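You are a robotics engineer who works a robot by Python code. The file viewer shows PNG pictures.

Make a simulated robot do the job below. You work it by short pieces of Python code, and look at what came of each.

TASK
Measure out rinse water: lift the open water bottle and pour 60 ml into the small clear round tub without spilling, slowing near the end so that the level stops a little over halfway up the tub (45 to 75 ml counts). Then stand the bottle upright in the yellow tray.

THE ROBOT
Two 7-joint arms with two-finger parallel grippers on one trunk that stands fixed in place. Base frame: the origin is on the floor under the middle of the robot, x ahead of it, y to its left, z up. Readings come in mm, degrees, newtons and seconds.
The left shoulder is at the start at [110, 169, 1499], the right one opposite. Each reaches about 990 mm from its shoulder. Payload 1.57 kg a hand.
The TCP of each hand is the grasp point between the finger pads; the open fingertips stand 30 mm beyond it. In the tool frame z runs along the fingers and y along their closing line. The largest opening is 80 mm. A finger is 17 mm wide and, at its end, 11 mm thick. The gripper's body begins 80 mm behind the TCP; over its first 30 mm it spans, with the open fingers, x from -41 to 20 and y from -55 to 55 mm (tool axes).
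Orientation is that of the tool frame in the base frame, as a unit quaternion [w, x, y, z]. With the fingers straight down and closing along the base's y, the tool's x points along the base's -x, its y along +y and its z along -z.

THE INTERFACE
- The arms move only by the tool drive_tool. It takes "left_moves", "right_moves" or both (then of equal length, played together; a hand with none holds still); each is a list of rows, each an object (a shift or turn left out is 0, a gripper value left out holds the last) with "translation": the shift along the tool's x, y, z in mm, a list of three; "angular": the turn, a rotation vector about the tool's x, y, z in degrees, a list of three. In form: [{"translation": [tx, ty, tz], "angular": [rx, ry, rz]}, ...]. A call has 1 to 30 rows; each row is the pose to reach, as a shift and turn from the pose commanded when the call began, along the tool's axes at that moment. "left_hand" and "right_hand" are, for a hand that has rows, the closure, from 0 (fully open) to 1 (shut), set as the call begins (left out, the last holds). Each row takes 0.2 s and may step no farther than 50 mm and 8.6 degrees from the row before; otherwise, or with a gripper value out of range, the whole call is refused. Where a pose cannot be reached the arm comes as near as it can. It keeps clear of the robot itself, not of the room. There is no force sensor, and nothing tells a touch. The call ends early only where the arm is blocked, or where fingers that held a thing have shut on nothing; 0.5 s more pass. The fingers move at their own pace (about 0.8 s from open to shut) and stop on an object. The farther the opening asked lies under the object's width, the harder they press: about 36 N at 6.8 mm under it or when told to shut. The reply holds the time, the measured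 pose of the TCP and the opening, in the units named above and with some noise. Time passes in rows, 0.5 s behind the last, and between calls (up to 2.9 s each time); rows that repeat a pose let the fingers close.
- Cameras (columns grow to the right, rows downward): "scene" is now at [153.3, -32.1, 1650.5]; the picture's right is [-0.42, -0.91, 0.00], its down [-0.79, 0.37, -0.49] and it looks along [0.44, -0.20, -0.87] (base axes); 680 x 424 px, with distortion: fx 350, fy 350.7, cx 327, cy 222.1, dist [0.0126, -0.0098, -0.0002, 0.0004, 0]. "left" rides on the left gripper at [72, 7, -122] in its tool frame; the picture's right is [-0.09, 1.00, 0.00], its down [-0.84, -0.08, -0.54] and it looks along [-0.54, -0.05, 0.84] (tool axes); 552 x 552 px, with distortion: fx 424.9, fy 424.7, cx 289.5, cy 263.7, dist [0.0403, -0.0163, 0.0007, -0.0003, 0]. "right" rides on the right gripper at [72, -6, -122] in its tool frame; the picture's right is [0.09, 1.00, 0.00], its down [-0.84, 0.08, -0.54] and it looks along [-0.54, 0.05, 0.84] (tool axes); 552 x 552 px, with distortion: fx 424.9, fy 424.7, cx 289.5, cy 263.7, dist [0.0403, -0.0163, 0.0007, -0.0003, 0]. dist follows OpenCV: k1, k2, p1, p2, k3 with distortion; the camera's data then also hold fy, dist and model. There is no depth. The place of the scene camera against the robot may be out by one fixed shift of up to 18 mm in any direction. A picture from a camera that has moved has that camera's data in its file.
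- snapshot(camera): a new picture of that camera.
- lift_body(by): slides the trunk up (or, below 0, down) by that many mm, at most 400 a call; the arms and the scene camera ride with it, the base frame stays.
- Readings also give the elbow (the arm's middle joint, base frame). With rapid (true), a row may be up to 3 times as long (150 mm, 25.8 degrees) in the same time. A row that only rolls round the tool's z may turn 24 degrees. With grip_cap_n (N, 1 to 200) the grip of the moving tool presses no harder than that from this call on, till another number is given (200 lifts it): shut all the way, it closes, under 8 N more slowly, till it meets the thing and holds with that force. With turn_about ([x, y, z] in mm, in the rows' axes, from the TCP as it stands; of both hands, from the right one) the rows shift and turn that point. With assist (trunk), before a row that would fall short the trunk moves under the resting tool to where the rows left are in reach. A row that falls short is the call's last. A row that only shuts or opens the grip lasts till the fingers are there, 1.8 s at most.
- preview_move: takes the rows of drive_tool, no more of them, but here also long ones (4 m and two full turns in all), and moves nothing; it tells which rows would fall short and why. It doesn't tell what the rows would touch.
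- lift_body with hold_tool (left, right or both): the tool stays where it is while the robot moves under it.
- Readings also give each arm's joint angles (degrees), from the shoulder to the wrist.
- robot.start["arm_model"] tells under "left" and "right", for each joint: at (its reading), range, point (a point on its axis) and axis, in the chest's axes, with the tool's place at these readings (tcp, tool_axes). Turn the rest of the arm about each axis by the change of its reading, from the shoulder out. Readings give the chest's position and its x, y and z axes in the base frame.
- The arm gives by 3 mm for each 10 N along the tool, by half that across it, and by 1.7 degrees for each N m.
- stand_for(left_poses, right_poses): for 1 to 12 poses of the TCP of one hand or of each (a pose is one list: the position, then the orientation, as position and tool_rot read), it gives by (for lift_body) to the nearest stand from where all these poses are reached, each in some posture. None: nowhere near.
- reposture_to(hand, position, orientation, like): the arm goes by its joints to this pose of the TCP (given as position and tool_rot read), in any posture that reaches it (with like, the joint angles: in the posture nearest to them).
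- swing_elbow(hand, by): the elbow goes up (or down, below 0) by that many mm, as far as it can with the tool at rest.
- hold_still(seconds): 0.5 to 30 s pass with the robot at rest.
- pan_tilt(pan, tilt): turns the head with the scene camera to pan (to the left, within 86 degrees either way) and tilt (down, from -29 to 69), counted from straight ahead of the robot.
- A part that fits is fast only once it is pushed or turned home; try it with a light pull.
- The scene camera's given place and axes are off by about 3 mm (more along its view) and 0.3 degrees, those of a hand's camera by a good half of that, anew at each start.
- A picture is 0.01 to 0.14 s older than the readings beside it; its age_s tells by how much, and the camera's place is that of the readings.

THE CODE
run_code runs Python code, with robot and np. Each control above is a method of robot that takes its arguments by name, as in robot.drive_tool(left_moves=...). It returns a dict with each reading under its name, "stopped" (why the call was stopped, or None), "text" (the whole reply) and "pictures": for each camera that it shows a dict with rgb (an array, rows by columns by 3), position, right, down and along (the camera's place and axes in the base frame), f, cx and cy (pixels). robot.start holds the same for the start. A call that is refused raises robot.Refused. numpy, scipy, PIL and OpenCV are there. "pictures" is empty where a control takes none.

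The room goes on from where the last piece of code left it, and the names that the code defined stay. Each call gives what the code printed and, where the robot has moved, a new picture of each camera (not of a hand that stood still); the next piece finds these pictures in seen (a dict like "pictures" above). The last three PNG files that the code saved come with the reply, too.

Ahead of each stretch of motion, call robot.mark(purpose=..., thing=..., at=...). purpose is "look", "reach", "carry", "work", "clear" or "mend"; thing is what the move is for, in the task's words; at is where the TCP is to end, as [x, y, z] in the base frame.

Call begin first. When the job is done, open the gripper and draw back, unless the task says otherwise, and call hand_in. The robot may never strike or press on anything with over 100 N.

Request:
begin()

```text
The code runs in /workdir/runs/start0.
t: 0.0
left_position: [659.8, 275.1, 1148.2]
left_tool_rot: [-0.001, 0.001, 1.0, 0.0]
left_finger_gap: 80.1
left_joint angles: [-36.3, 34.9, 31.2, 1.6, -13.2, -34.2, -28.4]
left_elbow: [482.8, 184.6, 1409.3]
right_position: [658.5, -273.2, 1203.3]
right_tool_rot: [0.0, 0.0, 1.0, 0.001]
right_finger_gap: 80.2
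right_joint angles: [56.3, 36.0, -29.1, 3.5, 16.4, -37.5, 7.0]
right_elbow: [458.4, -296.1, 1439.6]
trunk travel left (down, up): [-812.0, 78.0]
chest position: [5.0, -0.7, 1413.5]
chest axes: [[1.0, -0.0004, -0.0034], [0.0004, 1.0, 0.0005], [0.0034, -0.0005, 1.0]]
head pan, tilt: [-24.8, 60.8]
at 0 s; pictures: scene, right, left
```

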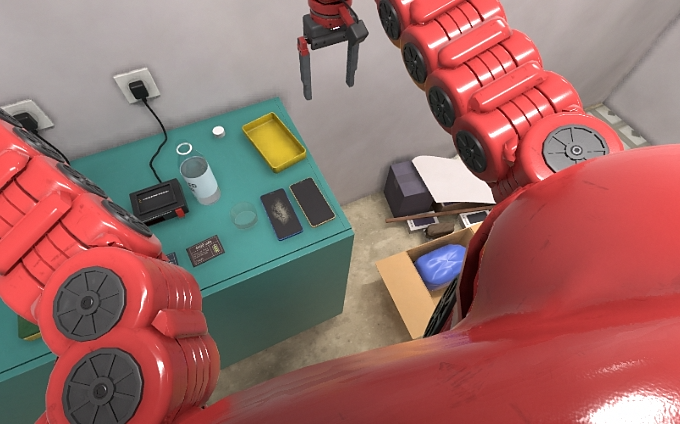

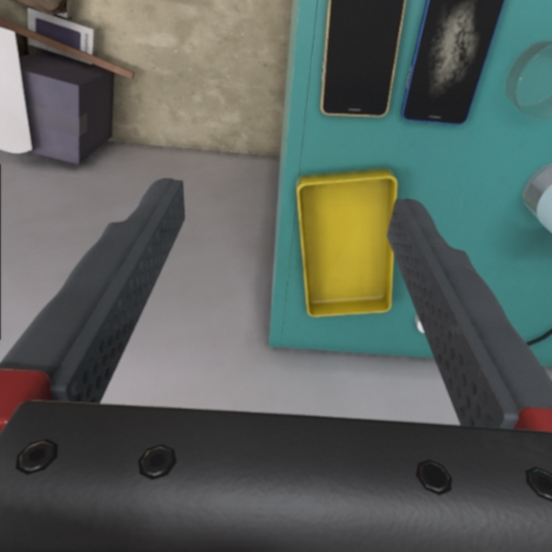

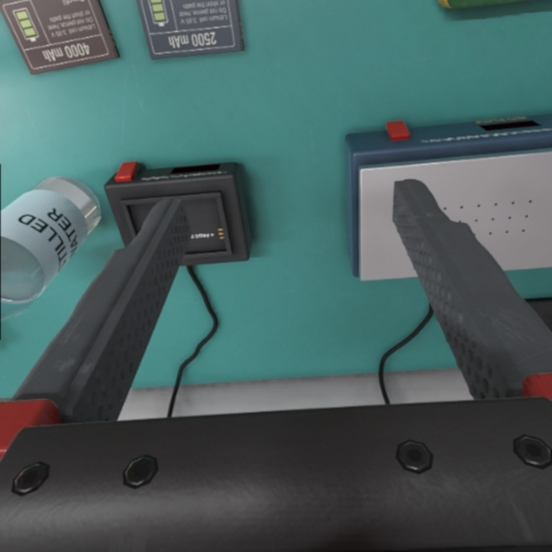

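```python
import cv2, json
from PIL import Image
s=robot.start
for k,v in s.items():
    if k not in('pictures','text'): print(k,v)
for c,p in s['pictures'].items():
    print(c,{k:(v if k!='rgb' else v.shape) for k,v in p.items()})
def crop(p,box,sc,name):
    im=Image.fromarray(p['rgb'] if isinstance(p,dict) else p).crop(box)
    im=im.resize((int(im.width*sc),int(im.height*sc)),Image.BICUBIC); im.save(name)
crop(s['pictures']['scene'],(120,90,370,290),4,'a.png')
```

```text
stopped None
t 0.0
left_position [659.8, 275.1, 1148.2]
left_tool_rot [-0.001, 0.001, 1.0, 0.0]
left_finger_gap 80.1
left_joint angles [-36.3, 34.9, 31.2, 1.6, -13.2, -34.2, -28.4]
left_elbow [482.8, 184.6, 1409.3]
right_position [658.5, -273.2, 1203.3]
right_tool_rot [0.0, 0.0, 1.0, 0.001]
right_finger_gap 80.2
right_joint angles [56.3, 36.0, -29.1, 3.5, 16.4, -37.5, 7.0]
right_elbow [458.4, -296.1, 1439.6]
trunk travel left (down, up) [-812.0, 78.0]
chest position [5.0, -0.7, 1413.5]
chest axes [[1.0, -0.0004, -0.0034], [0.0004, 1.0, 0.0005], [0.0034, -0.0005, 1.0]]
head pan, tilt [-24.8, 60.8]
arm_model {'left': {'at': [-36.31, 34.87, 31.19, 1.55, -13.19, -34.21, -28.38], 'range': [[-141.0, 141.0], [-24.0, 37.0], [-36.0, 36.0], [-17.0, 37.0], [-164.0, 164.0], [-39.0, 39.0], [-172.0, 172.0]], 'point': [[104.9, 170.1, 85.8], [175.5, 118.5, -66.1], [276.3, 81.4, -38.8], [478.2, 185.9, -2.2], [527.6, 212.5, 10.7], [650.5, 278.4, -45.4], [650.8, 278.4, -105.4]], 'axis': [[-0.0034, 0.0005, 1.0], [-1.7765, -2.4174, -0.0049], [-0.4131, 0.2997, 1.9338], [1.6624, -3.5248, 0.9013], [-0.8582, -0.462, -0.2237], [1.4201, -2.6426, 0.0089], [-0.0059, 0.0002, 1.0]], 'slides': [False, False, False, False, False, False, False], 'tcp': [651.7, 278.3, -260.4], 'tool_axes': [[-1.0, 0.0022, -0.0059], [0.0022, 1.0, -0.0002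], [0.0059, -0.0002, -1.0]]}, 'right': {'at': [56.34, 35.95, -29.08, 3.46, 16.4, -37.49, 7.02], 'range': [[-141.0, 141.0], [-24.0, 37.0], [-36.0, 36.0], [-17.0, 37.0], [-164.0, 164.0], [-39.0, 39.0], [-172.0, 172.0]], 'point': [[104.9, -168.6, 86.0], [154.5, -242.4, -63.3], [234.6, -312.4, -29.9], [456.4, -294.9, 27.7], [509.0, -288.4, 50.0], [649.3, -271.3, 11.1], [649.6, -271.3, -48.9]], 'axis': [[0.0034, -0.0005, -1.0], [-2.497, -1.6628, -0.0077], [0.3465, -0.5115, -1.9022], [0.0325, -3.8612, 1.0441], [0.9148, 0.1126, 0.3879], [0.3655, -2.9777, 0.0023], [0.006, 0.0, -1.0]], 'slides': [False, False, False, False, False, False, False], 'tcp': [650.6, -271.3, -203.9], 'tool_axes': [[-1.0, 0.0004, -0.006], [0.0004, 1.0, 0.0], [0.006, 0.0, -1.0]]}}
scene {'position': array([ 153.3,  -32.1, 1650.5]), 'right': array([-0.4195, -0.9078,  0.001 ]), 'down': array([-0.7938,  0.3663, -0.4854]), 'along': array([ 0.4403, -0.2044, -0.8743]), 'f': 350.0, 'cx': 327.0, 'cy': 222.1, 'fy': 350.7, 'dist': array([ 0.0126, -0.0098, -0.0002,  0.0004,  0.    ]), 'model': 'radial', 'age_s': 0.104, 'rgb': (424, 680, 3)}
right {'position': array([ 587.4, -278.7, 1325.4]), 'right': array([-0.0935,  0.9956,  0.0014]), 'down': array([0.8367, 0.0779, 0.5421]), 'along': array([ 0.5396,  0.0519, -0.8404]), 'f': 424.9, 'cx': 289.5, 'cy': 263.7, 'fy': 424.7, 'dist': array([ 0.0403, -0.0163,  0.0007, -0.0003,  0.    ]), 'model': 'radial', 'age_s': 0.105, 'rgb': (552, 552, 3)}
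left {'position': array([ 589.3,  284.4, 1270.2]), 'right': array([9.470e-02, 9.955e-01, 5.000e-04]), 'down': array([ 0.8362, -0.0798,  0.5426]), 'along': array([ 0.5401, -0.051 , -0.84  ]), 'f': 424.9, 'cx': 289.5, 'cy': 263.7, 'fy': 424.7, 'dist': array([ 0.0403, -0.0163,  0.0007, -0.0003,  0.    ]), 'model': 'radial', 'age_s': 0.129, 'rgb': (552, 552, 3)}
at 0 s; pictures: a.png
```

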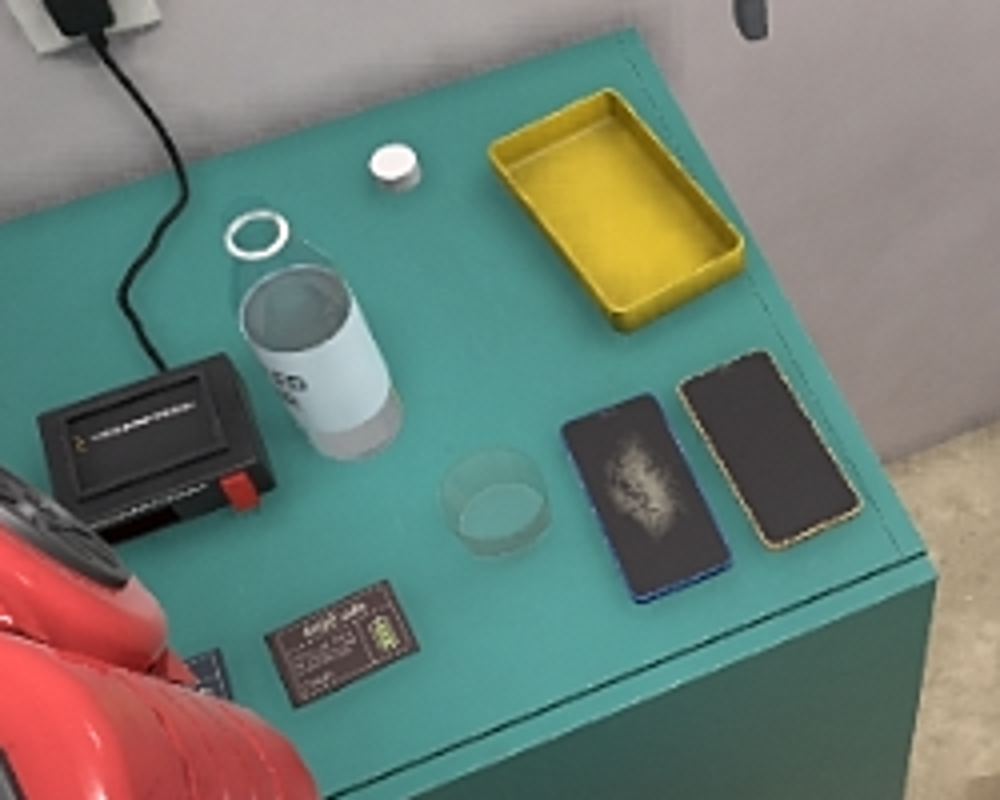

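```python
def snap(c,n=1):
    ps=[robot.snapshot(camera=c)['pictures'][c] for _ in range(n)]
    p=dict(ps[-1]); p['rgb']=np.mean([q['rgb'] for q in ps],0).round().astype(np.uint8)
    for k in('position','right','down','along'): p[k]=np.mean([q[k] for q in ps],0)
    return p
def Kd(p): return np.array([[p['f'],0,p['cx']],[0,p['fy'],p['cy']],[0,0,1]]),np.array(p['dist'])
def ray(p,u,v):
    K,d=Kd(p); x,y=cv2.undistortPoints(np.array([[[u,v]]],float),K,d)[0,0]
    r=x*p['right']+y*p['down']+p['along']; return np.array(p['position']),r/np.linalg.norm(r)
def proj(p,X):
    X=np.atleast_2d(X).astype(float); K,d=Kd(p)
    R=np.array([p['right'],p['down'],p['along']]); Xc=(X-p['position'])@R.T
    return cv2.projectPoints(Xc,np.zeros(3),np.zeros(3),K,d)[0][:,0]
def onz(p,u,v,z):
    o,r=ray(p,u,v); return o+r*(z-o[2])/r[2]
def tri(*obs):
    A=np.zeros((3,3));b=np.zeros(3);rs=[]
    for p,u,v in obs:
        o,r=ray(p,u,v);M=np.eye(3)-np.outer(r,r);A+=M;b+=M@o;rs.append((o,M))
    X=np.linalg.solve(A,b);return X,[np.linalg.norm(M@(X-o)) for o,M in rs]
S0=snap('scene',6);R0=snap('right',6);L0=snap('left',6)
def gcrop(p,box,sc,name,step=10,pts=None):
    from PIL import ImageDraw
    im=Image.fromarray(p['rgb']).crop(box)
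    im=im.resize((int(im.width*sc),int(im.height*sc)),Image.BICUBIC); d=ImageDraw.Draw(im)
    for u in range((box[0]//step+1)*step,box[2],step):
        x=(u-box[0]+.5)*sc; d.line([(x,0),(x,8)],fill=(255,0,255)); d.text((x+2,8),str(u),fill=(255,0,255))
    for v in range((box[1]//step+1)*step,box[3],step):
        y=(v-box[1]+.5)*sc; d.line([(0,y),(8,y)],fill=(255,0,255)); d.text((10,y-4),str(v),fill=(255,0,255))
    if pts is not None:
        for u,v in pts:
            x=(u-box[0]+.5)*sc;y=(v-box[1]+.5)*sc; d.ellipse([x-1,y-1,x+1,y+1],fill=(255,0,0))
    im.save(name)
gcrop(S0,(160,100,360,260),6,'a.png')
gcrop(R0,(260,0,552,370),3,'b.png',20)
gcrop(L0,(0,0,280,340),3,'c.png',20)
print(S0['position'],R0['position'],L0['position'])
```

```text
[ 153.3  -32.1 1650.5] [ 587.4 -278.7 1325.4] [ 589.3  284.4 1270.2]
at 0 s; pictures: a.png, b.png, c.png
```

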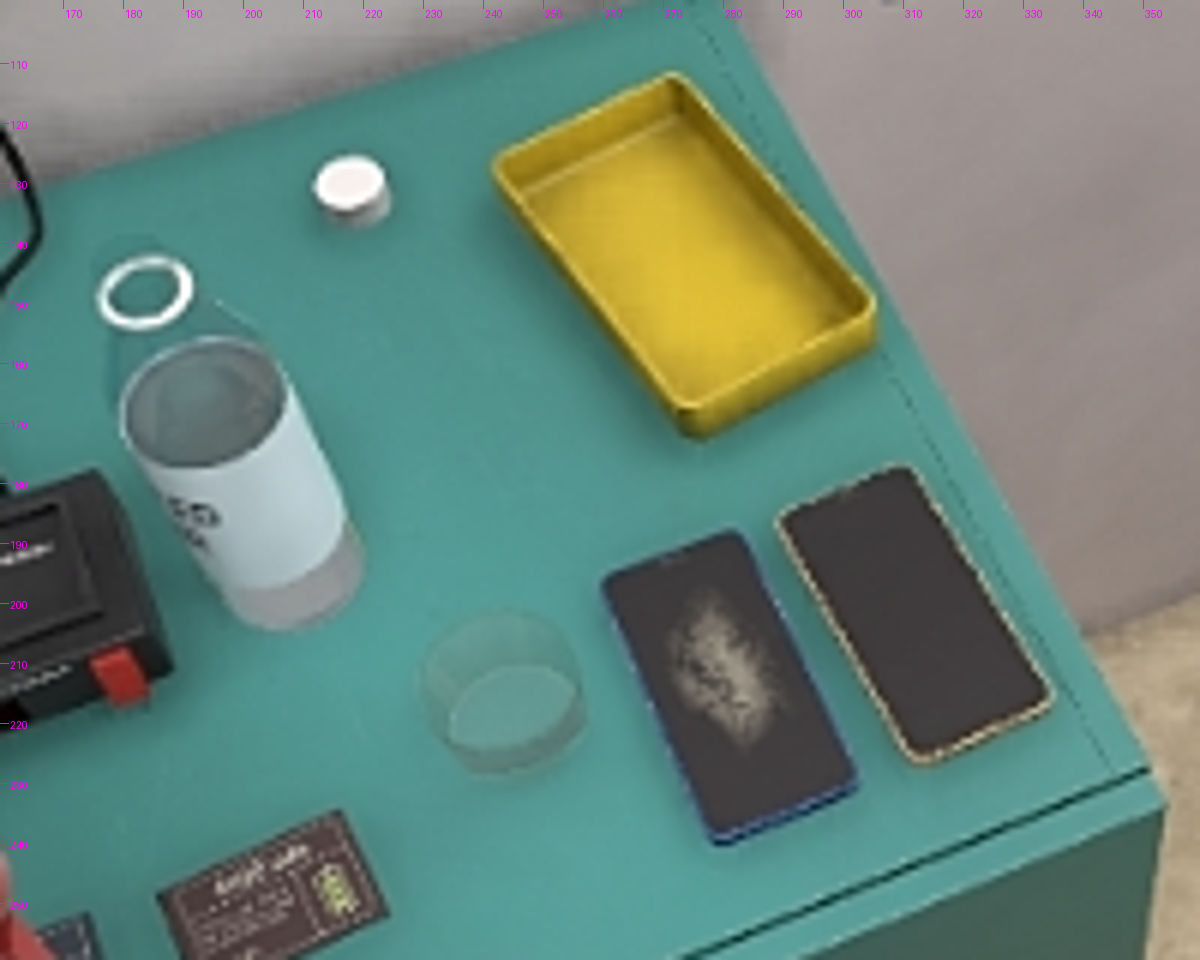

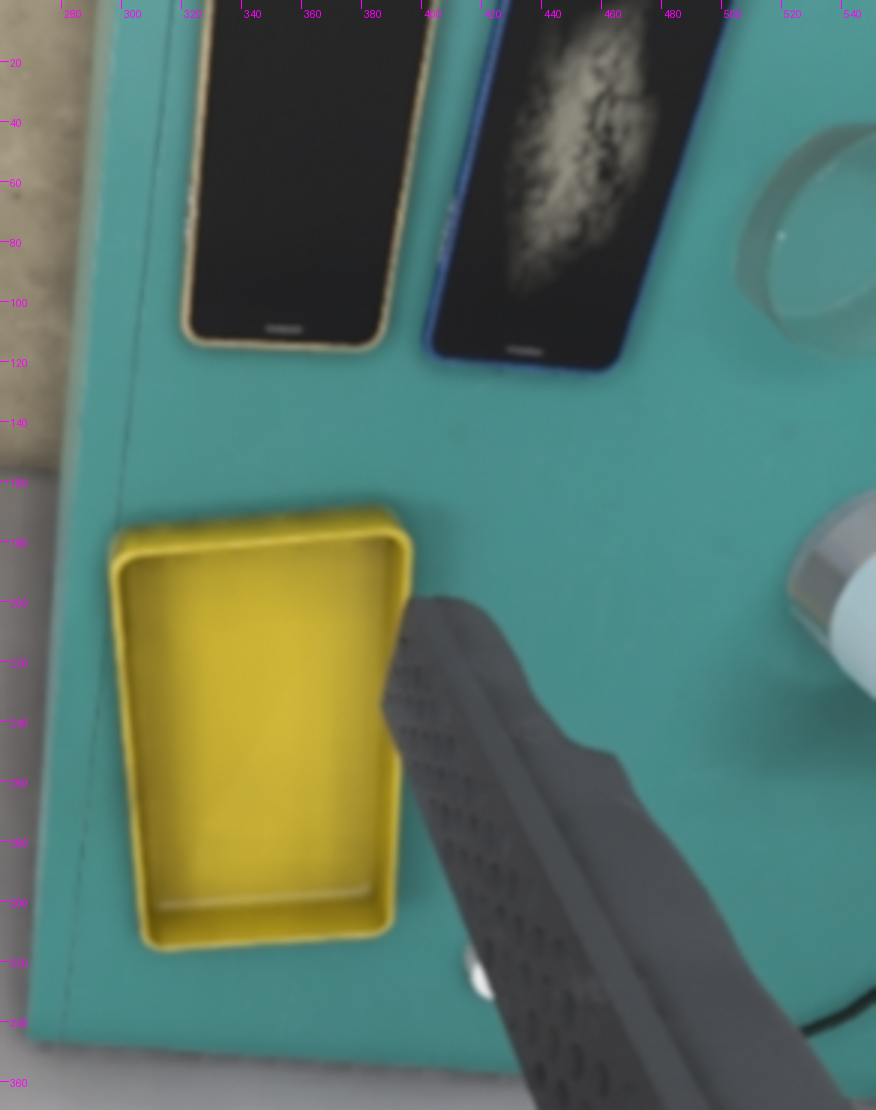

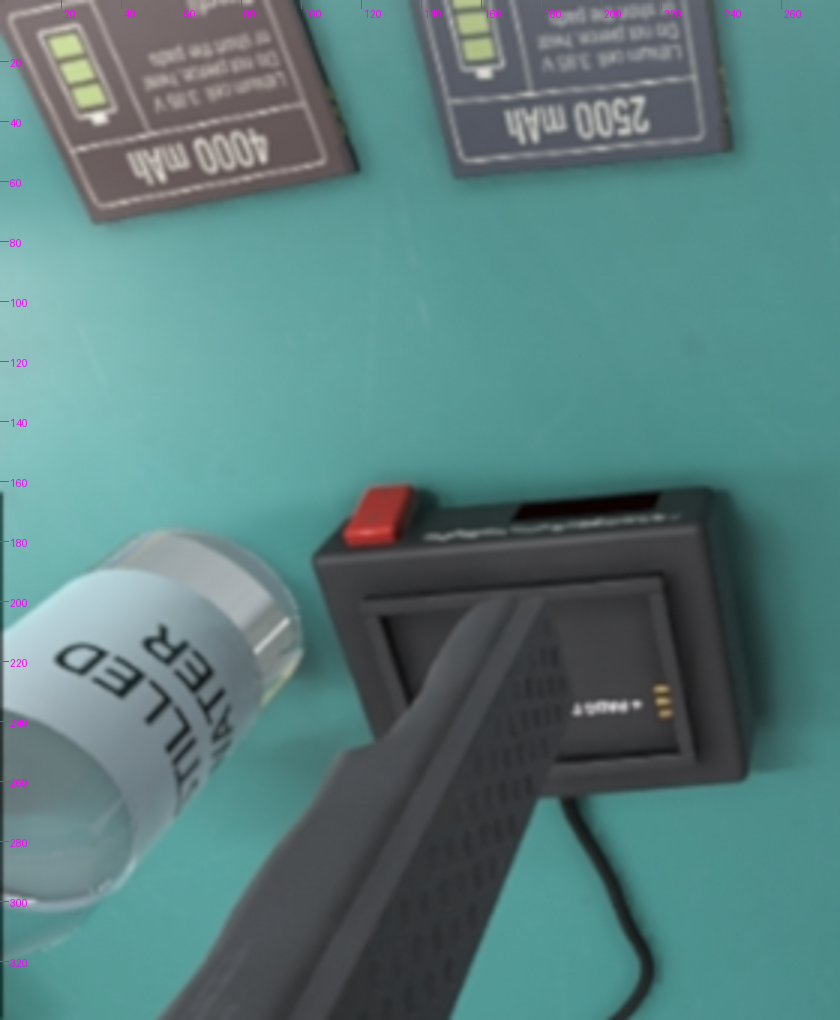

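```python
from scipy.optimize import least_squares
sa=lambda x,y:(160+x/6-.5,100+y/6-.5)
rb=lambda x,y:(260+x/3-.5,y/3-.5)
lc=lambda x,y:(x/3-.5,y/3-.5)
pairs={'corner':((278,96.5),R0,rb(28,1040)),'gold':(sa(845,489),R0,rb(284,329)),'blue':(sa(672,558),R0,rb(525,351)),
'trayBR':(sa(675,74),R0,rb(148,945)),'trayBL':(sa(495,163),R0,rb(390,932)),'trayFR':(sa(874,303),R0,rb(117,560)),'trayFL':(sa(688,410),R0,rb(405,536)),
'bat1':(sa(340,811),L0,lc(95,222)),'bat2':(sa(158,893),L0,lc(352,172)),'bat3':(sa(88,914),L0,lc(456,177)),'chg':(sa(97,470),L0,None)}
del pairs['chg']
for k,(a,p,b) in pairs.items(): 
    X,e=tri((S0,*a),(p,*b));print(k,X.round(1),np.round(e,1))
gcrop(S0,(280,0,390,110),8,'a.png',pts=proj(S0,[[658.5,-273.2+y,1203.3-30] for y in(-40,40)]+[[658.5+x,-273.2+y,1203.3-30] for y in(-51,-40,40,51) for x in(-8.5,8.5)]))
gcrop(S0,(165,130,270,240),10,'b.png')
gcrop(R0,(472,20,552,140),8,'c.png')
```

```text
corner [1033.5 -266.7  861.7] [0.5 0.5]
gold [ 684.7 -201.8  879.3] [2.3 2.3]
blue [ 685.3 -118.3  875.2] [1.9 1.9]
trayBR [ 944.5 -218.4  892. ] [1.7 1.7]
trayBL [ 921.9 -117.1  896.8] [0.3 0.3]
trayFR [ 764.7 -250.5  896.2] [1.9 1.9]
trayFL [ 746.8 -150.   892.5] [0.4 0.4]
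bat1 [633.4  53.1 862.7] [0.9 0.9]
bat2 [627.  131.5 863.9] [1.3 1.3]
bat3 [631.  160.1 862. ] [1.2 1.2]
at 0 s; pictures: a.png, b.png, c.png
```

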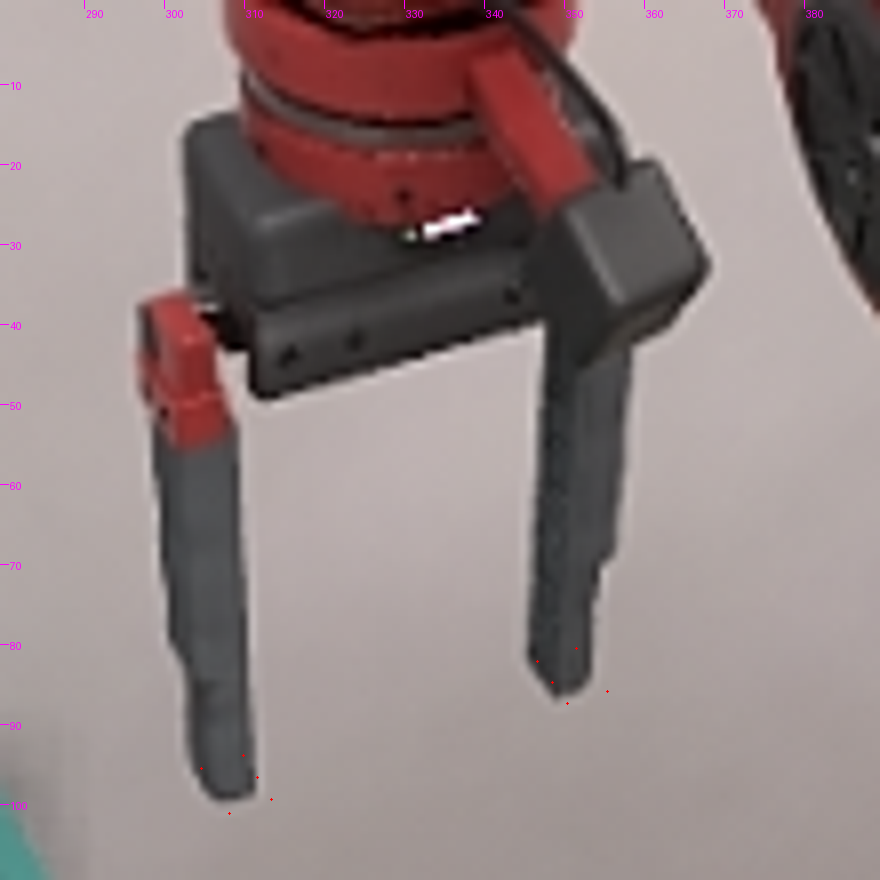

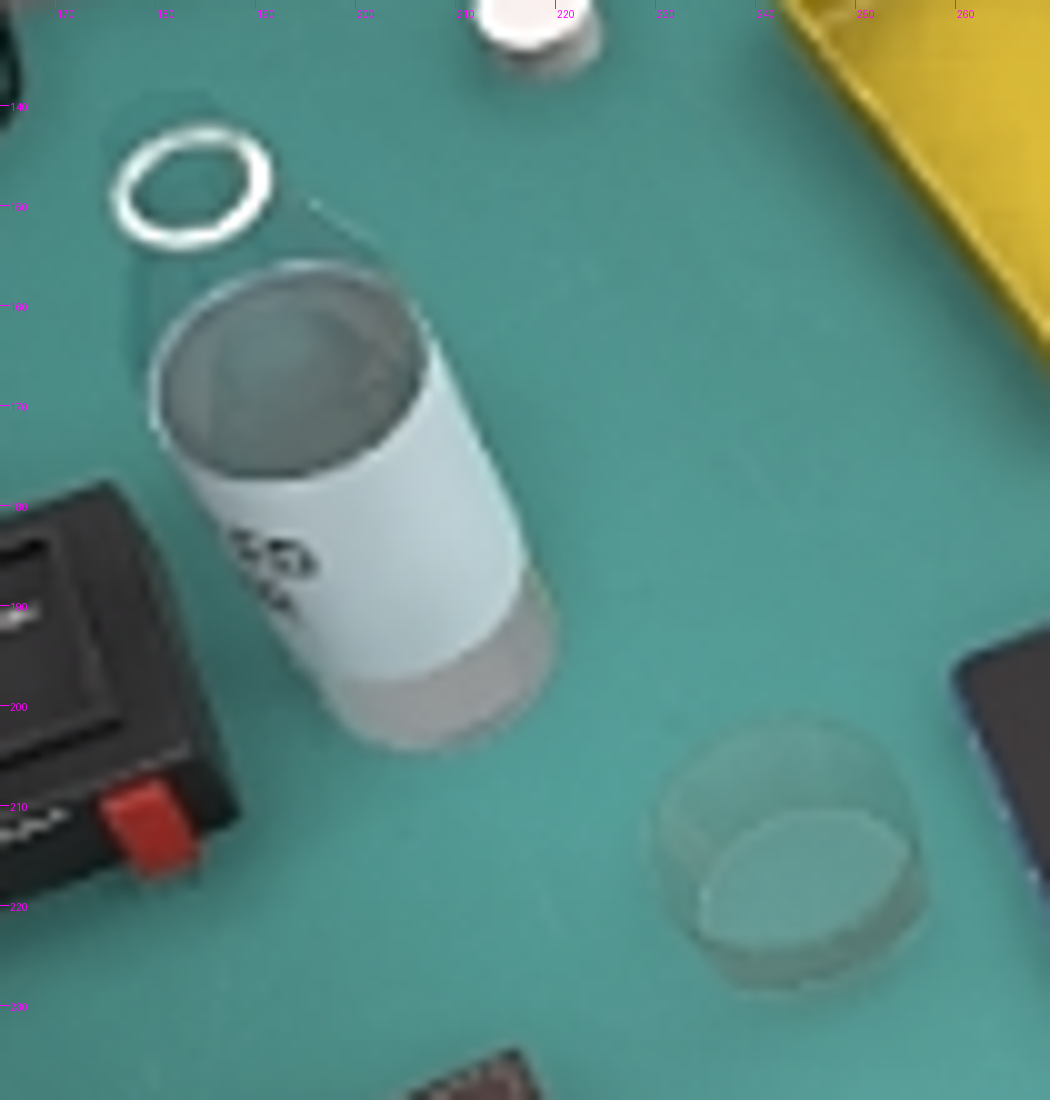

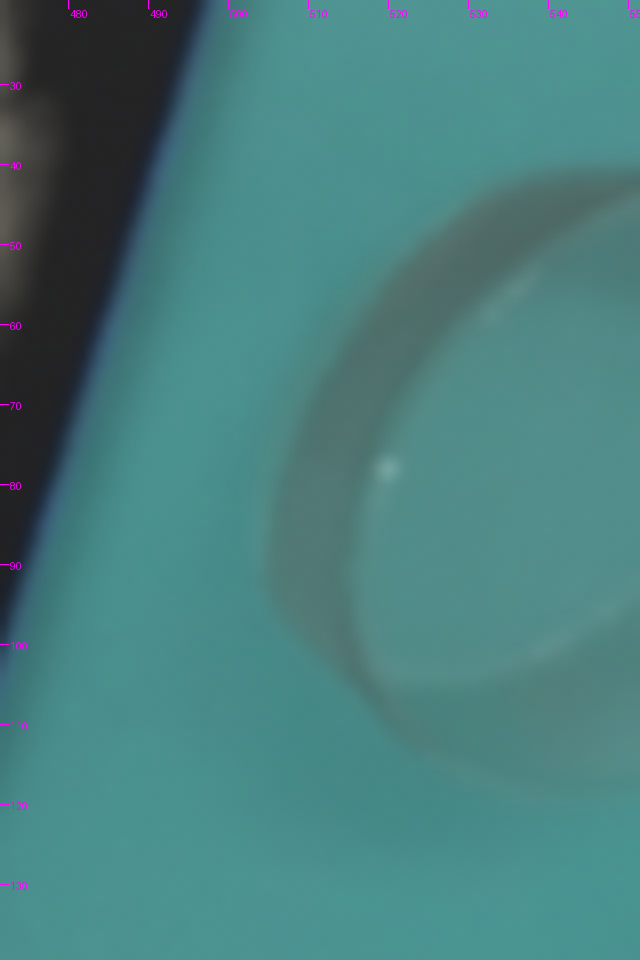

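```python
sb=lambda x,y:(165+x/10-.5,130+y/10-.5)
rc=lambda x,y:(472+x/8-.5,20+y/8-.5)
C={'ring':[('S',[sb(*q) for q in[(118,200),(264,175),(205,134),(180,241),(140,153),(245,220)]])],
'ltop':[('S',[sb(*q) for q in[(153,390),(182,455),(270,481),(370,450),(429,360),(400,287),(310,263),(210,295)]]),('L',[lc(*q) for q in[(0,710),(70,735),(120,790),(133,840),(110,890),(50,908),(0,903)]])],
'lbot':[('S',[sb(*q) for q in[(390,680),(470,650),(520,590),(330,670)]]),('L',[lc(*q) for q in[(130,570),(200,590),(250,650),(262,695),(90,578)]]),('R',[rb(*q) for q in[(830,630),(845,580),(875,552)]])],
'base':[('S',[sb(*q) for q in[(420,750),(500,725),(553,650),(350,725)]]),('L',[lc(*q) for q in[(175,529),(240,548),(290,598),(303,645),(135,540)]]),('R',[rb(*q) for q in[(790,590),(810,540),(850,502),(875,492)]])],
'trim':[('S',[sb(*q) for q in[(650,840),(680,760),(790,711),(880,750),(915,830),(870,915),(780,950),(700,925)]]),('R',[rc(*q) for q in[(355,590),(384,468),(486,315),(630,200),(380,690),(450,765),(560,797)]])],
'tbase':[('S',[sb(*q) for q in[(700,905),(740,840),(830,810),(900,835),(928,890),(880,965),(790,995),(720,970)]]),('R',[rc(*q) for q in[(265,560),(290,420),(370,285),(480,195),(600,168),(420,685),(540,655),(630,600)]])]}
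names='dx dy dz zt bx by r zring rring zltop zlbot rbase tx ty rrim rtb zrim'.split()
x0=[0,0,0,860,770,25,32,1040,16,990,890,30,650,-40,35,32,895]
def res(x):
    v=dict(zip(names,x)); S=dict(S0);S['position']=S0['position']+x[:3]; P={'S':S,'L':L0,'R':R0};out=[]
    G={'ring':(v['bx'],v['by'],v['zring'],v['rring']),'ltop':(v['bx'],v['by'],v['zltop'],v['r']),'lbot':(v['bx'],v['by'],v['zlbot'],v['r']),'base':(v['bx'],v['by'],v['zt']+1,v['rbase']),'trim':(v['tx'],v['ty'],v['zrim'],v['rrim']),'tbase':(v['tx'],v['ty'],v['zt']+1,v['rtb'])}
    for k,l in C.items():
        cx,cy,z,r=G[k]
        for c,pts in l:
            for q in pts:
                X=onz(P[c],*q,z); out.append(np.hypot(X[0]-cx,X[1]-cy)-r)
    hh={'corner':0,'gold':9,'blue':9,'bat1':5,'bat2':5,'bat3':5}
    for k,(a,p,b) in pairs.items():
        X,e=tri((S,*a),(p,*b)); out.append(e[0])
        if k in hh: out.append((X[2]-v['zt']-hh[k])/3)
    out.append((v['r']-v['rbase']-0.5)/1)
    out+=list(x[:3]/8)
    return np.array(out)
f=least_squares(res,x0);V=dict(zip(names,f.x));print({k:round(v,1) for k,v in V.items()},np.std(f.fun))
print(np.sqrt(np.diag(np.linalg.inv(f.jac.T@f.jac))).round(1))
# contrast-enhanced neck
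a=S0['rgb'][128:182,168:214].astype(float);a=np.clip((a-a[2:6,2:20].mean((0,1)))*7+128,0,255).astype(np.uint8)
Image.fromarray(a).resize((46*16,54*16),Image.BICUBIC).save('a.png')
```

```text
{'dx': np.float64(-8.3), 'dy': np.float64(0.7), 'dz': np.float64(6.1), 'zt': np.float64(862.7), 'bx': np.float64(755.8), 'by': np.float64(38.6), 'r': np.float64(32.6), 'zring': np.float64(1050.7), 'rring': np.float64(16.0), 'zltop': np.float64(985.3), 'zlbot': np.float64(899.9), 'rbase': np.float64(31.2), 'tx': np.float64(638.7), 'ty': np.float64(-28.2), 'rrim': np.float64(33.6), 'rtb': np.float64(28.6), 'zrim': np.float64(901.8)} 0.9434225163199489
[1.3 0.3 1.7 0.7 0.4 0.3 0.3 0.8 0.4 0.6 0.7 0.4 0.4 0.4 0.3 0.3 0.9]
at 0 s; pictures: a.png
```

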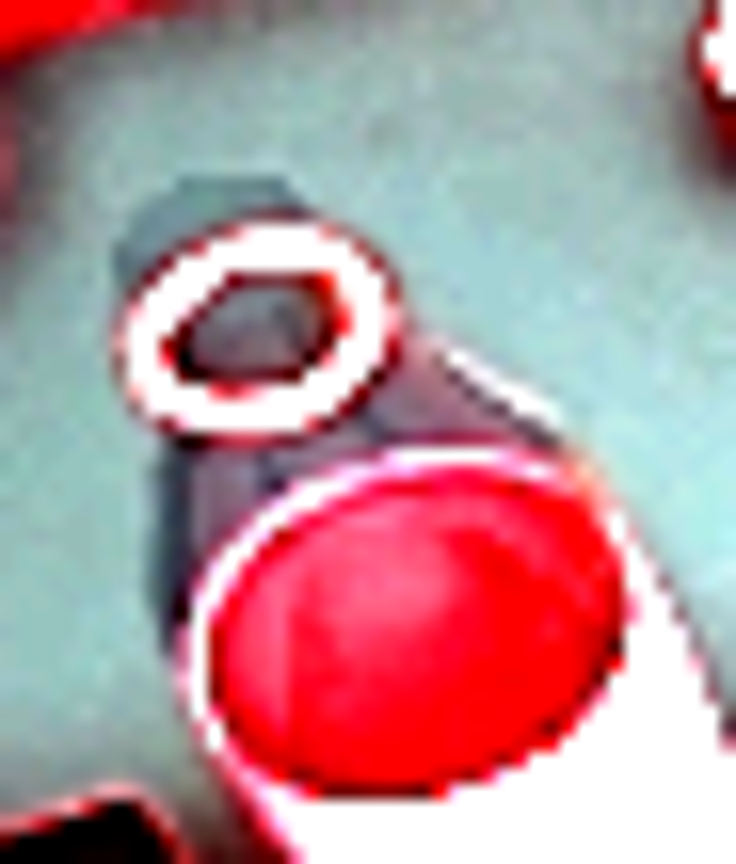

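```python
from scipy.spatial.transform import Rotation as Rot, Slerp
SOFF=f.x[:3].copy()
def q2R(q): return Rot.from_quat([q[1],q[2],q[3],q[0]]).as_matrix()
def R2q(R): q=Rot.from_matrix(R).as_quat(); return [q[3],q[0],q[1],q[2]]
def ori(yaw,pitch,roll=0):
    y,p=np.radians([yaw,pitch]); z=np.array([np.cos(p)*np.cos(y),np.cos(p)*np.sin(y),-np.sin(p)]); yy=np.array([-np.sin(y),np.cos(y),0]); x=np.cross(yy,z)
    return np.c_[x,yy,z]@Rot.from_rotvec([0,0,np.radians(roll)]).as_matrix()
cmd={h:(np.array(s[h+'_position']),q2R(s[h+'_tool_rot'])) for h in('left','right')}
def rows(h,poses):
    p0,R0_=cmd[h]
    return [{'translation':(R0_.T@(np.array(p)-p0)).tolist(),'angular':Rot.from_matrix(R0_.T@R).as_rotvec(degrees=True).tolist()} for p,R in poses]
Rg=ori(55,30); G=np.array([755.8,38.6,948.])
a_t=Rg.T@[0,0,1]
print(a_t,ori(55,30,-95)@a_t)
path=[(G-160*Rg[:,2],Rg),(G,Rg),(G+[0,0,40],Rg),([765,-40,975],ori(55,30,-50)),([767,-50,940],ori(55,30,-105)),([780,-70,1000],ori(45,30,0)),([845,-184,1000],ori(25,30,0)),([845,-184,950],ori(25,30,0))]
print(robot.preview_move(right_moves=rows('right',path))['text'])
print(robot.preview_move(left_moves=rows('left',[([570,91,990],ori(-60,33))]))['text'])
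print(robot.stand_for(right_poses=[list(map(float,p))+R2q(R) for p,R in path]))
S=dict(S0);S['position']=S0['position']+SOFF
for k,(a,p,b) in pairs.items(): 
    X,e=tri((S,*a),(p,*b));print(k,X.round(1),np.round(e,1))
print('cap',onz(S,*sa(351,183),877),'chg',onz(L0,*lc(315,558),900),onz(S,*sa(97,470),900),onz(S,*sa(172,668),862))
gcrop(L0,(0,160,120,330),6,'a.png')
```

```text
[-0.8660254  0.        -0.5      ] [-0.97671937  0.10922389  0.18463319]
right hand would fall short: row 1, 2, 3, 4, 5, 6, 8 (row 1: joint 3, 6 at its end (1 is at the shoulder); short by 223.0 mm and 67.0 degrees; the last pose is in reach with the trunk moved by -50.0 mm; with assist the robot looks for a place from which the rows are in reach)
left hand would fall short: row 1 (row 1: joint 3, 6 at its end (1 is at the shoulder); short by 239.0 mm and 75.0 degrees; another posture of the arm reaches the last pose; with assist the robot looks for a place from which the rows are in reach)
{'stopped': None, 'text': 'by: -200.0', 'by': -200.0, 'pictures': {}}
corner [1030.  -267.   864.3] [0.1 0.1]
gold [ 684.6 -202.3  875.4] [0.8 0.8]
blue [ 685.2 -117.9  871.2] [0.6 0.6]
trayBR [ 943.  -218.8  892.7] [0.9 0.9]
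trayBL [ 921.9 -117.1  895.7] [0.4 0.4]
trayFR [ 764.7 -251.4  893.7] [0.4 0.4]
trayFL [ 746.8 -150.   889.6] [0.8 0.8]
bat1 [632.   53.6 860.8] [1.1 1.1]
bat2 [625.5 132.5 862.1] [1. 1.]
bat3 [629.4 161.3 860.3] [1.1 1.1]
cap [957.47694844 -50.3495357  877.        ] chg [725.78548136 100.63686301 900.        ] [815.86010939  99.98818096 900.        ] [729.48403908 101.27494514 862.        ]
at 0 s; pictures: scene, a.png
```

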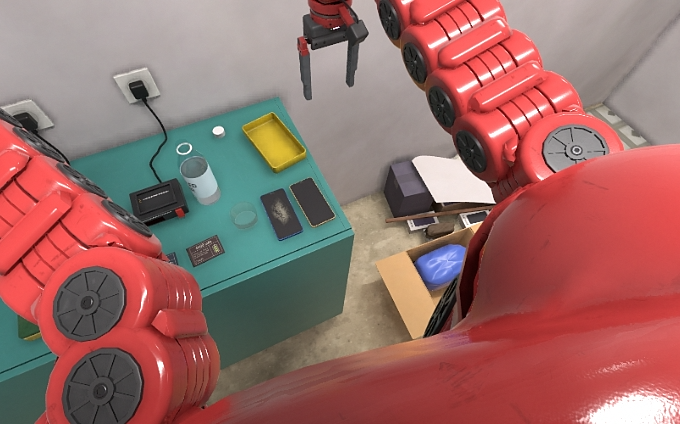

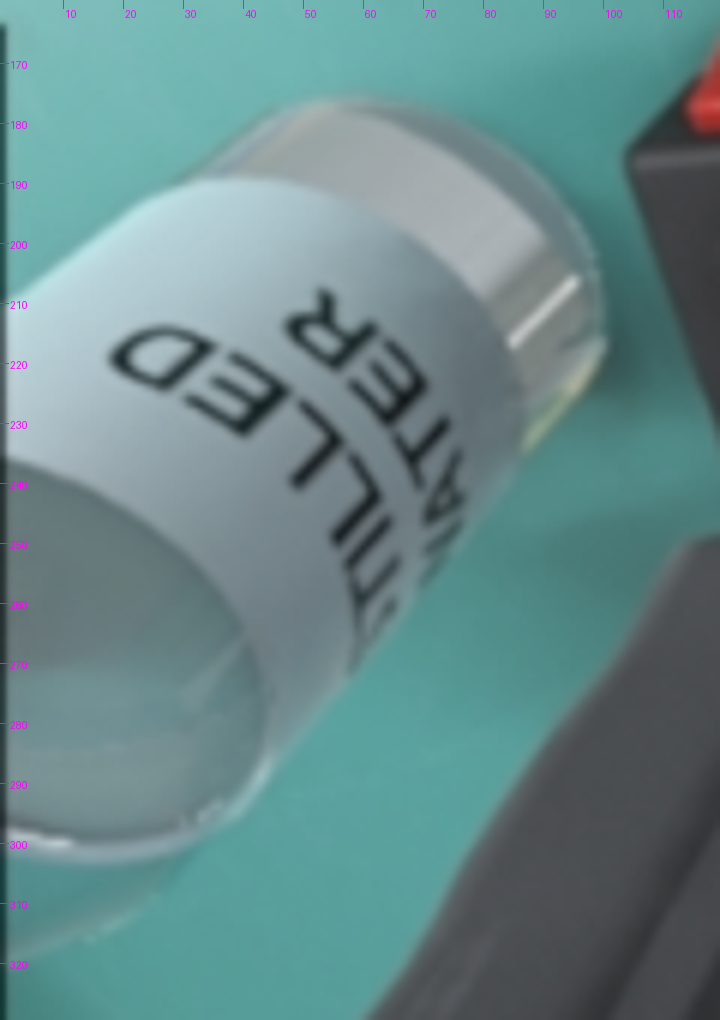

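```python
AM=s['arm_model']
def rx(a):c,n=np.cos(a),np.sin(a);return np.array([[1,0,0],[0,c,-n],[0,n,c]])
def ry(a):c,n=np.cos(a),np.sin(a);return np.array([[c,0,n],[0,1,0],[-n,0,c]])
def rz(a):c,n=np.cos(a),np.sin(a);return np.array([[c,-n,0],[n,c,0],[0,0,1]])
def fk(h,q,full=False):
    q=np.radians(q);sg=1 if h=='left' else -1
    p=np.array(AM[h]['point'][0]);R=ry(-0.0034)@rx(-0.0005)@rz(sg*q[0]);pts=[p]
    def go(L):
        nonlocal p; p=p-R[:,2]*L; pts.append(p)
    go(85)
    for i in range(3): R=R@ry(-q[1]);go(57.5)
    for i in range(2): R=R@rx(sg*q[2]*(1 if h=='left' else 1));go(57.5)
    for i in range(4): R=R@ry(-q[3]);go(57.5)
    R=R@rz(sg*q[4]);go(55)
    for i in range(3): R=R@ry(-q[5]);go(57.5 if i<2 else 215)
    R=R@rz(sg*q[6])@np.diag([-1,1,-1])
    return (p,R,np.array(pts)) if full else (p,R)
for h in AM:
    p,R,pts=fk(h,AM[h]['at'],True);print(h,p.round(1),AM[h]['tcp']);print(R.T.round(3));print(pts.round(1))
```

```text
left [ 651.4  278.4 -260.4] [651.7, 278.3, -260.4]
[[-1.     0.002 -0.006]
 [ 0.002  1.    -0.   ]
 [ 0.006 -0.    -1.   ]]
[[ 104.9  170.1   85.8]
 [ 105.2  170.1    0.8]
 [ 131.8  150.6  -46.3]
 [ 175.4  118.6  -66. ]
 [ 220.2   85.7  -51.4]
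 [ 276.1   81.5  -38.8]
 [ 327.   107.3  -31.9]
 [ 377.6  133.3  -23.5]
 [ 427.8  159.5  -13.6]
 [ 477.7  185.9   -2.2]
 [ 527.   212.5   10.6]
 [ 574.2  237.9   22.9]
 [ 621.4  263.2    2. ]
 [ 650.2  278.5  -45.4]
 [ 651.4  278.4 -260.4]]
right [ 650.3 -271.  -203.8] [650.6, -271.3, -203.9]
[[-1.     0.    -0.006]
 [ 0.     1.     0.   ]
 [ 0.006  0.    -1.   ]]
[[ 104.9 -168.6   86. ]
 [ 105.2 -168.6    1. ]
 [ 124.1 -196.8  -45.5]
 [ 154.4 -242.3  -63.2]
 [ 184.7 -287.8  -45.5]
 [ 234.4 -312.1  -29.9]
 [ 291.  -309.1  -20.4]
 [ 347.  -305.2   -7.6]
 [ 402.  -300.4    8.4]
 [ 455.9 -294.7   27.6]
 [ 508.5 -288.2   49.9]
 [ 558.8 -282.    71.2]
 [ 614.  -275.3   56.6]
 [ 649.  -271.    11.2]
 [ 650.3 -271.  -203.8]]
at 0 s; pictures: none, as the robot has not moved
```

```python
RNG=np.array(AM['right']['range']);MID=RNG.mean(1);HALF=(RNG[:,1]-RNG[:,0])/2;MUL=np.array([1,3,2,4,1,3,1])
CH0=np.array(s['chest position']);CHR=np.array(s['chest axes']).T
def fkb(h,q,dz,full=False):
    o=fk(h,q,True);c=CH0+[0,0,dz]
    return (c+CHR@o[0],CHR@o[1],c+o[2]@CHR.T) if full else (c+CHR@o[0],CHR@o[1])
def ik(h,p,R,dz,q0,wm=0.,wn=0.02):
    q0=np.clip(np.array(q0,float),RNG[:,0]+.01,RNG[:,1]-.01)
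    def r(q):
        pp,RR=fkb(h,q,dz)
        return np.r_[pp-p,3*Rot.from_matrix(R.T@RR).as_rotvec(degrees=True),wm*((q-MID)/HALF)**3,wn*(q-q0)*MUL]
    f=least_squares(r,q0,bounds=(RNG[:,0],RNG[:,1]),max_nfev=60)
    return f.x,np.linalg.norm(f.fun[:6])
import time;t0=time.time()
for dz in(-200,-300,-400):
  for yaw in(30,55):
    Rg=ori(yaw,30)
    for seed in([50,20,0,15,30,-25,0],[50,25,-20,15,60,-25,-40],[30,15,0,15,0,-25,0],[30,25,0,5,-90,-10,90]):
        q,e=ik('right',G,Rg,dz,seed,wm=2,wn=0.001);print(dz,yaw,q.round(0),round(e,1))
print(time.time()-t0)
```

```text
-200 30 [-24.  13.  15.  23.  35. -23.  -4.] 0.0
-200 30 [  1.  12. -15.  23.  -1. -26. -25.] 0.0
-200 30 [-24.  13.  15.  23.  36. -23.  -4.] 0.0
-200 30 [  1.  12. -15.  23.  -1. -26. -25.] 0.0
-200 55 [ -9.  17.   8.  18.  55. -26. -43.] 0.0
-200 55 [ 11.  16. -11.  18.  32. -28. -47.] 0.0
-200 55 [-11.  17.   9.  18.  57. -26. -43.] 0.0
-200 55 [ -19.   17.   16.   17. -114.   25.  137.] 0.1
-300 30 [-26.  16.  19.  24.  41. -28.   1.] 0.0
-300 30 [  3.  16. -19.  24.  -9. -30. -23.] 0.0
-300 30 [-26.  16.  19.  24.  41. -28.   1.] 0.0
-300 30 [  3.  16. -19.  24.  -9. -30. -23.] 0.0
-300 55 [-14.  20.  13.  18.  61. -29. -34.] 0.0
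-300 55 [ 19.  20. -18.  18.  24. -31. -39.] 0.0
-300 55 [-17.  20.  16.  18.  64. -29. -34.] 0.0
-300 55 [-18.  20.  17.  18.  64. -29. -34.] 0.0
-400 30 [-29.  21.  21.  23.  43. -32.  -0.] 0.0
-400 30 [  7.  21. -21.  23. -11. -33. -16.] 0.0
-400 30 [-29.  21.  21.  23.  43. -32.  -0.] 0.0
-400 30 [  7.  21. -21.  23. -11. -33. -16.] 0.0
-400 55 [ 26.  25. -21.  15.  28. -31. -30.] 0.0
-400 55 [ 26.  25. -21.  15.  28. -31. -30.] 0.0
-400 55 [ 26.  25. -21.  16.  28. -31. -30.] 0.0
-400 55 [-17.  25.  15.  17.  60. -32. -29.] 0.0
1.4408273696899414
at 0 s; pictures: none, as the robot has not moved
```

```python
def interp(a,b,n):
    sl=Slerp([0,1],Rot.from_matrix([a[1],b[1]]));return [(np.array(a[0])*(1-t)+np.array(b[0])*t,sl(t).as_matrix()) for t in np.arange(1,n+1)/n]
def sim(h,start,way,dz,q,n=6,wm=1):
    a=start
    for b in way:
        em=0;zmin=1e9
        for p,R in interp(a,b,n):
            q,e=ik(h,p,R,dz,q,wm=wm,wn=0.1);em=max(em,e);zmin=min(zmin,fkb(h,q,dz,True)[2][:-1,2].min())
        print(np.round(b[0]),q.round(0),'err',round(em,1),'zmin',round(zmin),'elbow',fkb(h,q,dz,True)[2][9].round());a=b
    return q
Rg=ori(55,30)
for dz in(-100,-150,-200):
    print(dz)
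    sim('right',(cmd['right'][0]+[0,0,dz],cmd['right'][1]),path,dz,AM['right']['at'])
    sim('left',(cmd['left'][0]+[0,0,dz],cmd['left'][1]),[([570,91,990],ori(-60,33))],dz,AM['left']['at'],n=12)
```

```text
-100
[ 676.  -75. 1028.] [ 43.   8. -35.  23.  -5. -36. -72.] err 22.8 zmin 1079 elbow [ 387. -163. 1097.]
[756.  39. 948.] [ 29.  15. -21.  11.  23. -21. -64.] err 0.2 zmin 1056 elbow [ 438. -162. 1067.]
[756.  39. 988.] [ 31.  15. -24.  13.  18. -23. -59.] err 0.0 zmin 1062 elbow [ 439. -158. 1085.]
[765 -40 975] [  34.   16.  -19.   12.   30.  -25. -116.] err 0.1 zmin 1078 elbow [ 446. -215. 1080.]
[767 -50 940] [  16.   16.   -5.   13.   47.  -24. -172.] err 2.6 zmin 1050 elbow [ 446. -221. 1053.]
[ 780  -70 1000] [ 21.  15. -10.  17.  33. -26. -52.] err 0.2 zmin 1052 elbow [ 440. -210. 1067.]
[ 845 -184 1000] [ 22.  18.  -7.  13.  30. -20. -43.] err 0.0 zmin 1062 elbow [ 459. -248. 1088.]
[ 845 -184  950] [ 22.  18.  -6.  10.  35. -17. -51.] err 0.0 zmin 1058 elbow [ 456. -249. 1070.]
[570  91 990] [  8.   6.  25.  28.  99. -26. -40.] err 54.5 zmin 1036 elbow [ 296.  334. 1050.]
-150
[ 676.  -75. 1028.] [ 41.  10. -36.  24.  -6. -38. -67.] err 23.5 zmin 1043 elbow [ 396. -165. 1075.]
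[756.  39. 948.] [ 30.  15. -24.  13.  18. -24. -58.] err 0.2 zmin 1030 elbow [ 440. -156. 1038.]
[756.  39. 988.] [ 30.  16. -25.  14.  16. -26. -53.] err 0.0 zmin 1035 elbow [ 444. -154. 1059.]
[765 -40 975] [  34.   17.  -20.   14.   27.  -27. -109.] err 0.1 zmin 1043 elbow [ 451. -213. 1052.]
[767 -50 940] [  31.   17.  -16.   13.   33.  -26. -168.] err 0.1 zmin 1029 elbow [ 450. -221. 1033.]
[ 780  -70 1000] [ 37.  16. -24.  16.  16. -27. -51.] err 0.1 zmin 1029 elbow [ 443. -205. 1060.]
[ 845 -184 1000] [ 35.  19. -17.  13.  17. -21. -39.] err 0.0 zmin 1047 elbow [ 462. -251. 1073.]
[ 845 -184  950] [ 34.  18. -16.  11.  21. -19. -44.] err 0.0 zmin 1045 elbow [ 458. -251. 1048.]
[570  91 990] [ -19.   37.   36.  -13.   31.  -31. -128.] err 88.7 zmin 1036 elbow [ 445.  302. 1193.]
-200
[ 676.  -75. 1028.] [ 42.  12. -36.  24.  -3. -39. -60.] err 25.5 zmin 1008 elbow [ 407. -177. 1052.]
[756.  39. 948.] [ 30.  16. -25.  15.  15. -26. -52.] err 0.1 zmin 996 elbow [ 446. -154. 1013.]
[756.  39. 988.] [ 29.  17. -25.  15.  15. -28. -48.] err 0.0 zmin 1003 elbow [ 452. -155. 1036.]
[765 -40 975] [  34.   18.  -21.   15.   26.  -29. -103.] err 0.1 zmin 1011 elbow [ 458. -214. 1029.]
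[767 -50 940] [  31.   17.  -17.   15.   31.  -28. -162.] err 0.1 zmin 996 elbow [ 456. -221. 1007.]
[ 780  -70 1000] [ 36.  18. -24.  17.  16. -29. -46.] err 0.1 zmin 996 elbow [ 452. -208. 1038.]
[ 845 -184 1000] [ 35.  20. -18.  14.  15. -23. -34.] err 0.0 zmin 1014 elbow [ 469. -253. 1051.]
[ 845 -184  950] [ 34.  19. -17.  13.  18. -21. -39.] err 0.0 zmin 1011 elbow [ 463. -250. 1022.]
[570  91 990] [ -27.   37.   36.   -7.   30.  -37. -110.] err 97.1 zmin 1068 elbow [ 459.  269. 1177.]
at 0 s; pictures: none, as the robot has not moved
```

```python
T=np.array([638.7,-28.2,882.])
def lview(yaw,pitch,dist,dep):
    R=ori(yaw,pitch);y,d=np.radians([yaw-3,dep]);c=T-dist*np.array([np.cos(d)*np.cos(y),np.cos(d)*np.sin(y),-np.sin(d)])
    return c-R@[72,7,-122],R
for dz in(-170,):
  for yaw in(-55,-70,-85):
    for pitch in(35,50):
        p,R=lview(yaw,pitch,290,22)
        for seed in([20,12,-20,22,10,-33,-40],AM['left']['at']):
            q,e=ik('left',p,R,dz,seed,wm=2,wn=0.002);pts=fkb('left',q,dz,True)[2];print(dz,yaw,pitch,p.round(),q.round(0),round(e,1),pts[9].round(),pts[:-1,2].min().round())
Rg=ori(40,30)
path=[(G-130*ori(35,30)[:,2],ori(35,30)),(G,Rg),(G+[0,0,40],Rg),([765,-40,975],ori(47,30,-50)),([767,-50,940],ori(50,30,-105)),([780,-70,1000],ori(40,30,0)),([845,-184,1000],ori(15,30,0)),([845,-184,950],ori(15,30,0))]
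sim('right',(cmd['right'][0]+[0,0,-170],cmd['right'][1]),path,-170,AM['right']['at'])
```

```text
-170 -55 35 [571.  80. 980.] [ 13.   8.  23.  32.  92. -29. -20.] 0.0 [ 317.  330. 1010.] 977.0
-170 -55 35 [571.  80. 980.] [ -22.   37.   36.  -12.   31.  -32. -120.] 99.9 [ 453.  285. 1180.] 1031.0
-170 -55 50 [567.  86. 943.] [  5.  10.  25.  31.  89. -32. -16.] 0.0 [ 341.  317. 1032.] 993.0
-170 -55 50 [567.  86. 943.] [-36.  37.  36.  -7.  14. -32. -96.] 95.6 [ 471.  213. 1208.] 1085.0
-170 -70 35 [602.  94. 980.] [  5.  12.  22.  24.  98. -33. -46.] 0.0 [ 369.  327. 1023.] 997.0
-170 -70 35 [602.  94. 980.] [ -28.   37.   36.   -8.   28.  -34. -117.] 53.9 [ 462.  261. 1200.] 1076.0
-170 -70 50 [599. 101. 943.] [ -2.  13.  25.  24.  90. -36. -42.] 0.0 [ 383.  310. 1041.] 1008.0
-170 -70 50 [599. 101. 943.] [ -35.   37.   36.   -6.   15.  -32. -108.] 53.3 [ 470.  218. 1211.] 1093.0
-170 -85 35 [635.  99. 980.] [ -1.  18.  19.  16.  88. -39. -70.] 0.0 [ 435.  303. 1053.] 1036.0
-170 -85 35 [635.  99. 980.] [ -31.   37.   36.   -6.   26.  -35. -121.] 7.0 [ 465.  245. 1210.] 1100.0
-170 -85 50 [634. 107. 943.] [ 59.  18. -34.  12.   7. -39. -79.] 0.1 [ 431.  259. 1089.] 1065.0
-170 -85 50 [634. 107. 943.] [ -37.   37.   36.   -5.   15.  -32. -117.] 10.4 [ 471.  210. 1215.] 1105.0
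[ 664.  -26. 1013.] [  7.   8. -36.  32. -31. -34. -61.] err 42.3 zmin 1021 elbow [ 340.  -44. 1063.]
[756.  39. 948.] [ 21.  12. -26.  19.  -3. -24. -45.] err 0.1 zmin 999 elbow [ 404.  -96. 1011.]
[756.  39. 988.] [ 20.  13. -27.  20.  -5. -26. -42.] err 0.0 zmin 1002 elbow [ 412.  -93. 1033.]
[765 -40 975] [  29.   15.  -21.   18.   17.  -28. -100.] err 0.1 zmin 1008 elbow [ 437. -181. 1025.]
[767 -50 940] [  27.   15.  -16.   16.   28.  -27. -160.] err 0.1 zmin 999 elbow [ 441. -203. 1008.]
[ 780  -70 1000] [ 32.  15. -23.  18.  10. -28. -45.] err 0.1 zmin 1000 elbow [ 439. -184. 1042.]
[ 845 -184 1000] [ 30.  18. -18.  16.   2. -22. -26.] err 0.0 zmin 1022 elbow [ 458. -213. 1050.]
[ 845 -184  950] [ 29.  17. -17.  15.   5. -19. -29.] err 0.0 zmin 1013 elbow [ 450. -213. 1022.]
at 0 s; pictures: none, as the robot has not moved
```

```python
for dz in(-120,-150):
  print(dz)
  Rg=ori(52,30)
  path=[(G-110*Rg[:,2],Rg),(G,Rg),(G+[0,0,40],Rg),([765,-40,975],ori(52,30,-50)),([767,-50,940],ori(52,30,-100)),([780,-70,1000],ori(45,30,0)),([845,-184,1000],ori(20,30,0)),([845,-184,950],ori(20,30,0)),(np.array([845,-184,950])-130*ori(20,30)[:,2],ori(20,30))]
  sim('right',(cmd['right'][0]+[0,0,dz],cmd['right'][1]),path,dz,AM['right']['at'],n=10)
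  for yaw,pitch,dist in((-85,40,290),(-88,40,290),(-88,45,300)):
    sim('left',(cmd['left'][0]+[0,0,dz],cmd['left'][1]),[lview(yaw,pitch,dist,21)],dz,AM['left']['at'],n=10)
```

```text
-120
[ 697.  -36. 1003.] [ 37.   9. -33.  22.  -3. -33. -67.] err 16.4 zmin 1055 elbow [ 389. -139. 1071.]
[756.  39. 948.] [ 29.  14. -23.  13.  16. -23. -59.] err 0.1 zmin 1044 elbow [ 429. -147. 1049.]
[756.  39. 988.] [ 28.  14. -24.  15.  13. -25. -54.] err 0.0 zmin 1048 elbow [ 433. -143. 1067.]
[765 -40 975] [  32.   15.  -19.   14.   25.  -26. -110.] err 0.0 zmin 1054 elbow [ 440. -202. 1060.]
[767 -50 940] [  29.   15.  -15.   13.   32.  -25. -164.] err 0.0 zmin 1041 elbow [ 440. -212. 1042.]
[ 780  -70 1000] [ 35.  15. -22.  15.  18. -26. -54.] err 0.1 zmin 1042 elbow [ 440. -205. 1072.]
[ 845 -184 1000] [ 32.  17. -17.  14.  12. -20. -36.] err 0.0 zmin 1062 elbow [ 454. -232. 1079.]
[ 845 -184  950] [ 31.  17. -15.  12.  17. -17. -41.] err 0.0 zmin 1056 elbow [ 450. -234. 1056.]
[ 739. -223. 1015.] [ 34.  10. -20.  25.   5. -30. -45.] err 0.1 zmin 1026 elbow [ 390. -207. 1044.]
[634. 103. 963.] [-12.  16.  24.  14.  86. -37. -80.] err 19.4 zmin 1077 elbow [ 426.  287. 1087.]
[641. 103. 963.] [-12.  18.  23.  12.  80. -38. -86.] err 16.0 zmin 1089 elbow [ 442.  278. 1097.]
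[641. 114. 954.] [ -28.   35.   32.   -7.   24.  -31. -125.] err 17.0 zmin 1106 elbow [ 480.  235. 1237.]
-150
[ 697.  -36. 1003.] [ 36.  10. -34.  23.  -5. -34. -64.] err 18.4 zmin 1034 elbow [ 394. -139. 1058.]
[756.  39. 948.] [ 28.  14. -24.  14.  14. -24. -55.] err 0.1 zmin 1024 elbow [ 432. -144. 1033.]
[756.  39. 988.] [ 28.  15. -25.  16.  12. -26. -51.] err 0.0 zmin 1027 elbow [ 437. -141. 1052.]
[765 -40 975] [  32.   16.  -20.   16.   24.  -27. -106.] err 0.0 zmin 1033 elbow [ 444. -201. 1044.]
[767 -50 940] [  28.   16.  -16.   15.   30.  -26. -160.] err 0.0 zmin 1019 elbow [ 443. -210. 1024.]
[ 780  -70 1000] [ 34.  16. -22.  16.  18. -27. -51.] err 0.1 zmin 1020 elbow [ 444. -204. 1057.]
[ 845 -184 1000] [ 32.  18. -17.  15.  10. -21. -33.] err 0.0 zmin 1043 elbow [ 458. -231. 1064.]
[ 845 -184  950] [ 31.  17. -15.  13.  14. -19. -37.] err 0.0 zmin 1033 elbow [ 452. -232. 1038.]
[ 739. -223. 1015.] [ 33.  11. -21.  26.   3. -31. -42.] err 0.1 zmin 1006 elbow [ 398. -209. 1031.]
[634. 103. 963.] [-16.  17.  28.  13.  90. -38. -78.] err 25.6 zmin 1064 elbow [ 428.  286. 1079.]
[641. 103. 963.] [-16.  19.  26.  12.  83. -39. -84.] err 20.2 zmin 1075 elbow [ 442.  277. 1087.]
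[641. 114. 954.] [-19.  19.  29.  12.  81. -39. -85.] err 17.6 zmin 1078 elbow [ 439.  273. 1093.]
at 0 s; pictures: none, as the robot has not moved
```

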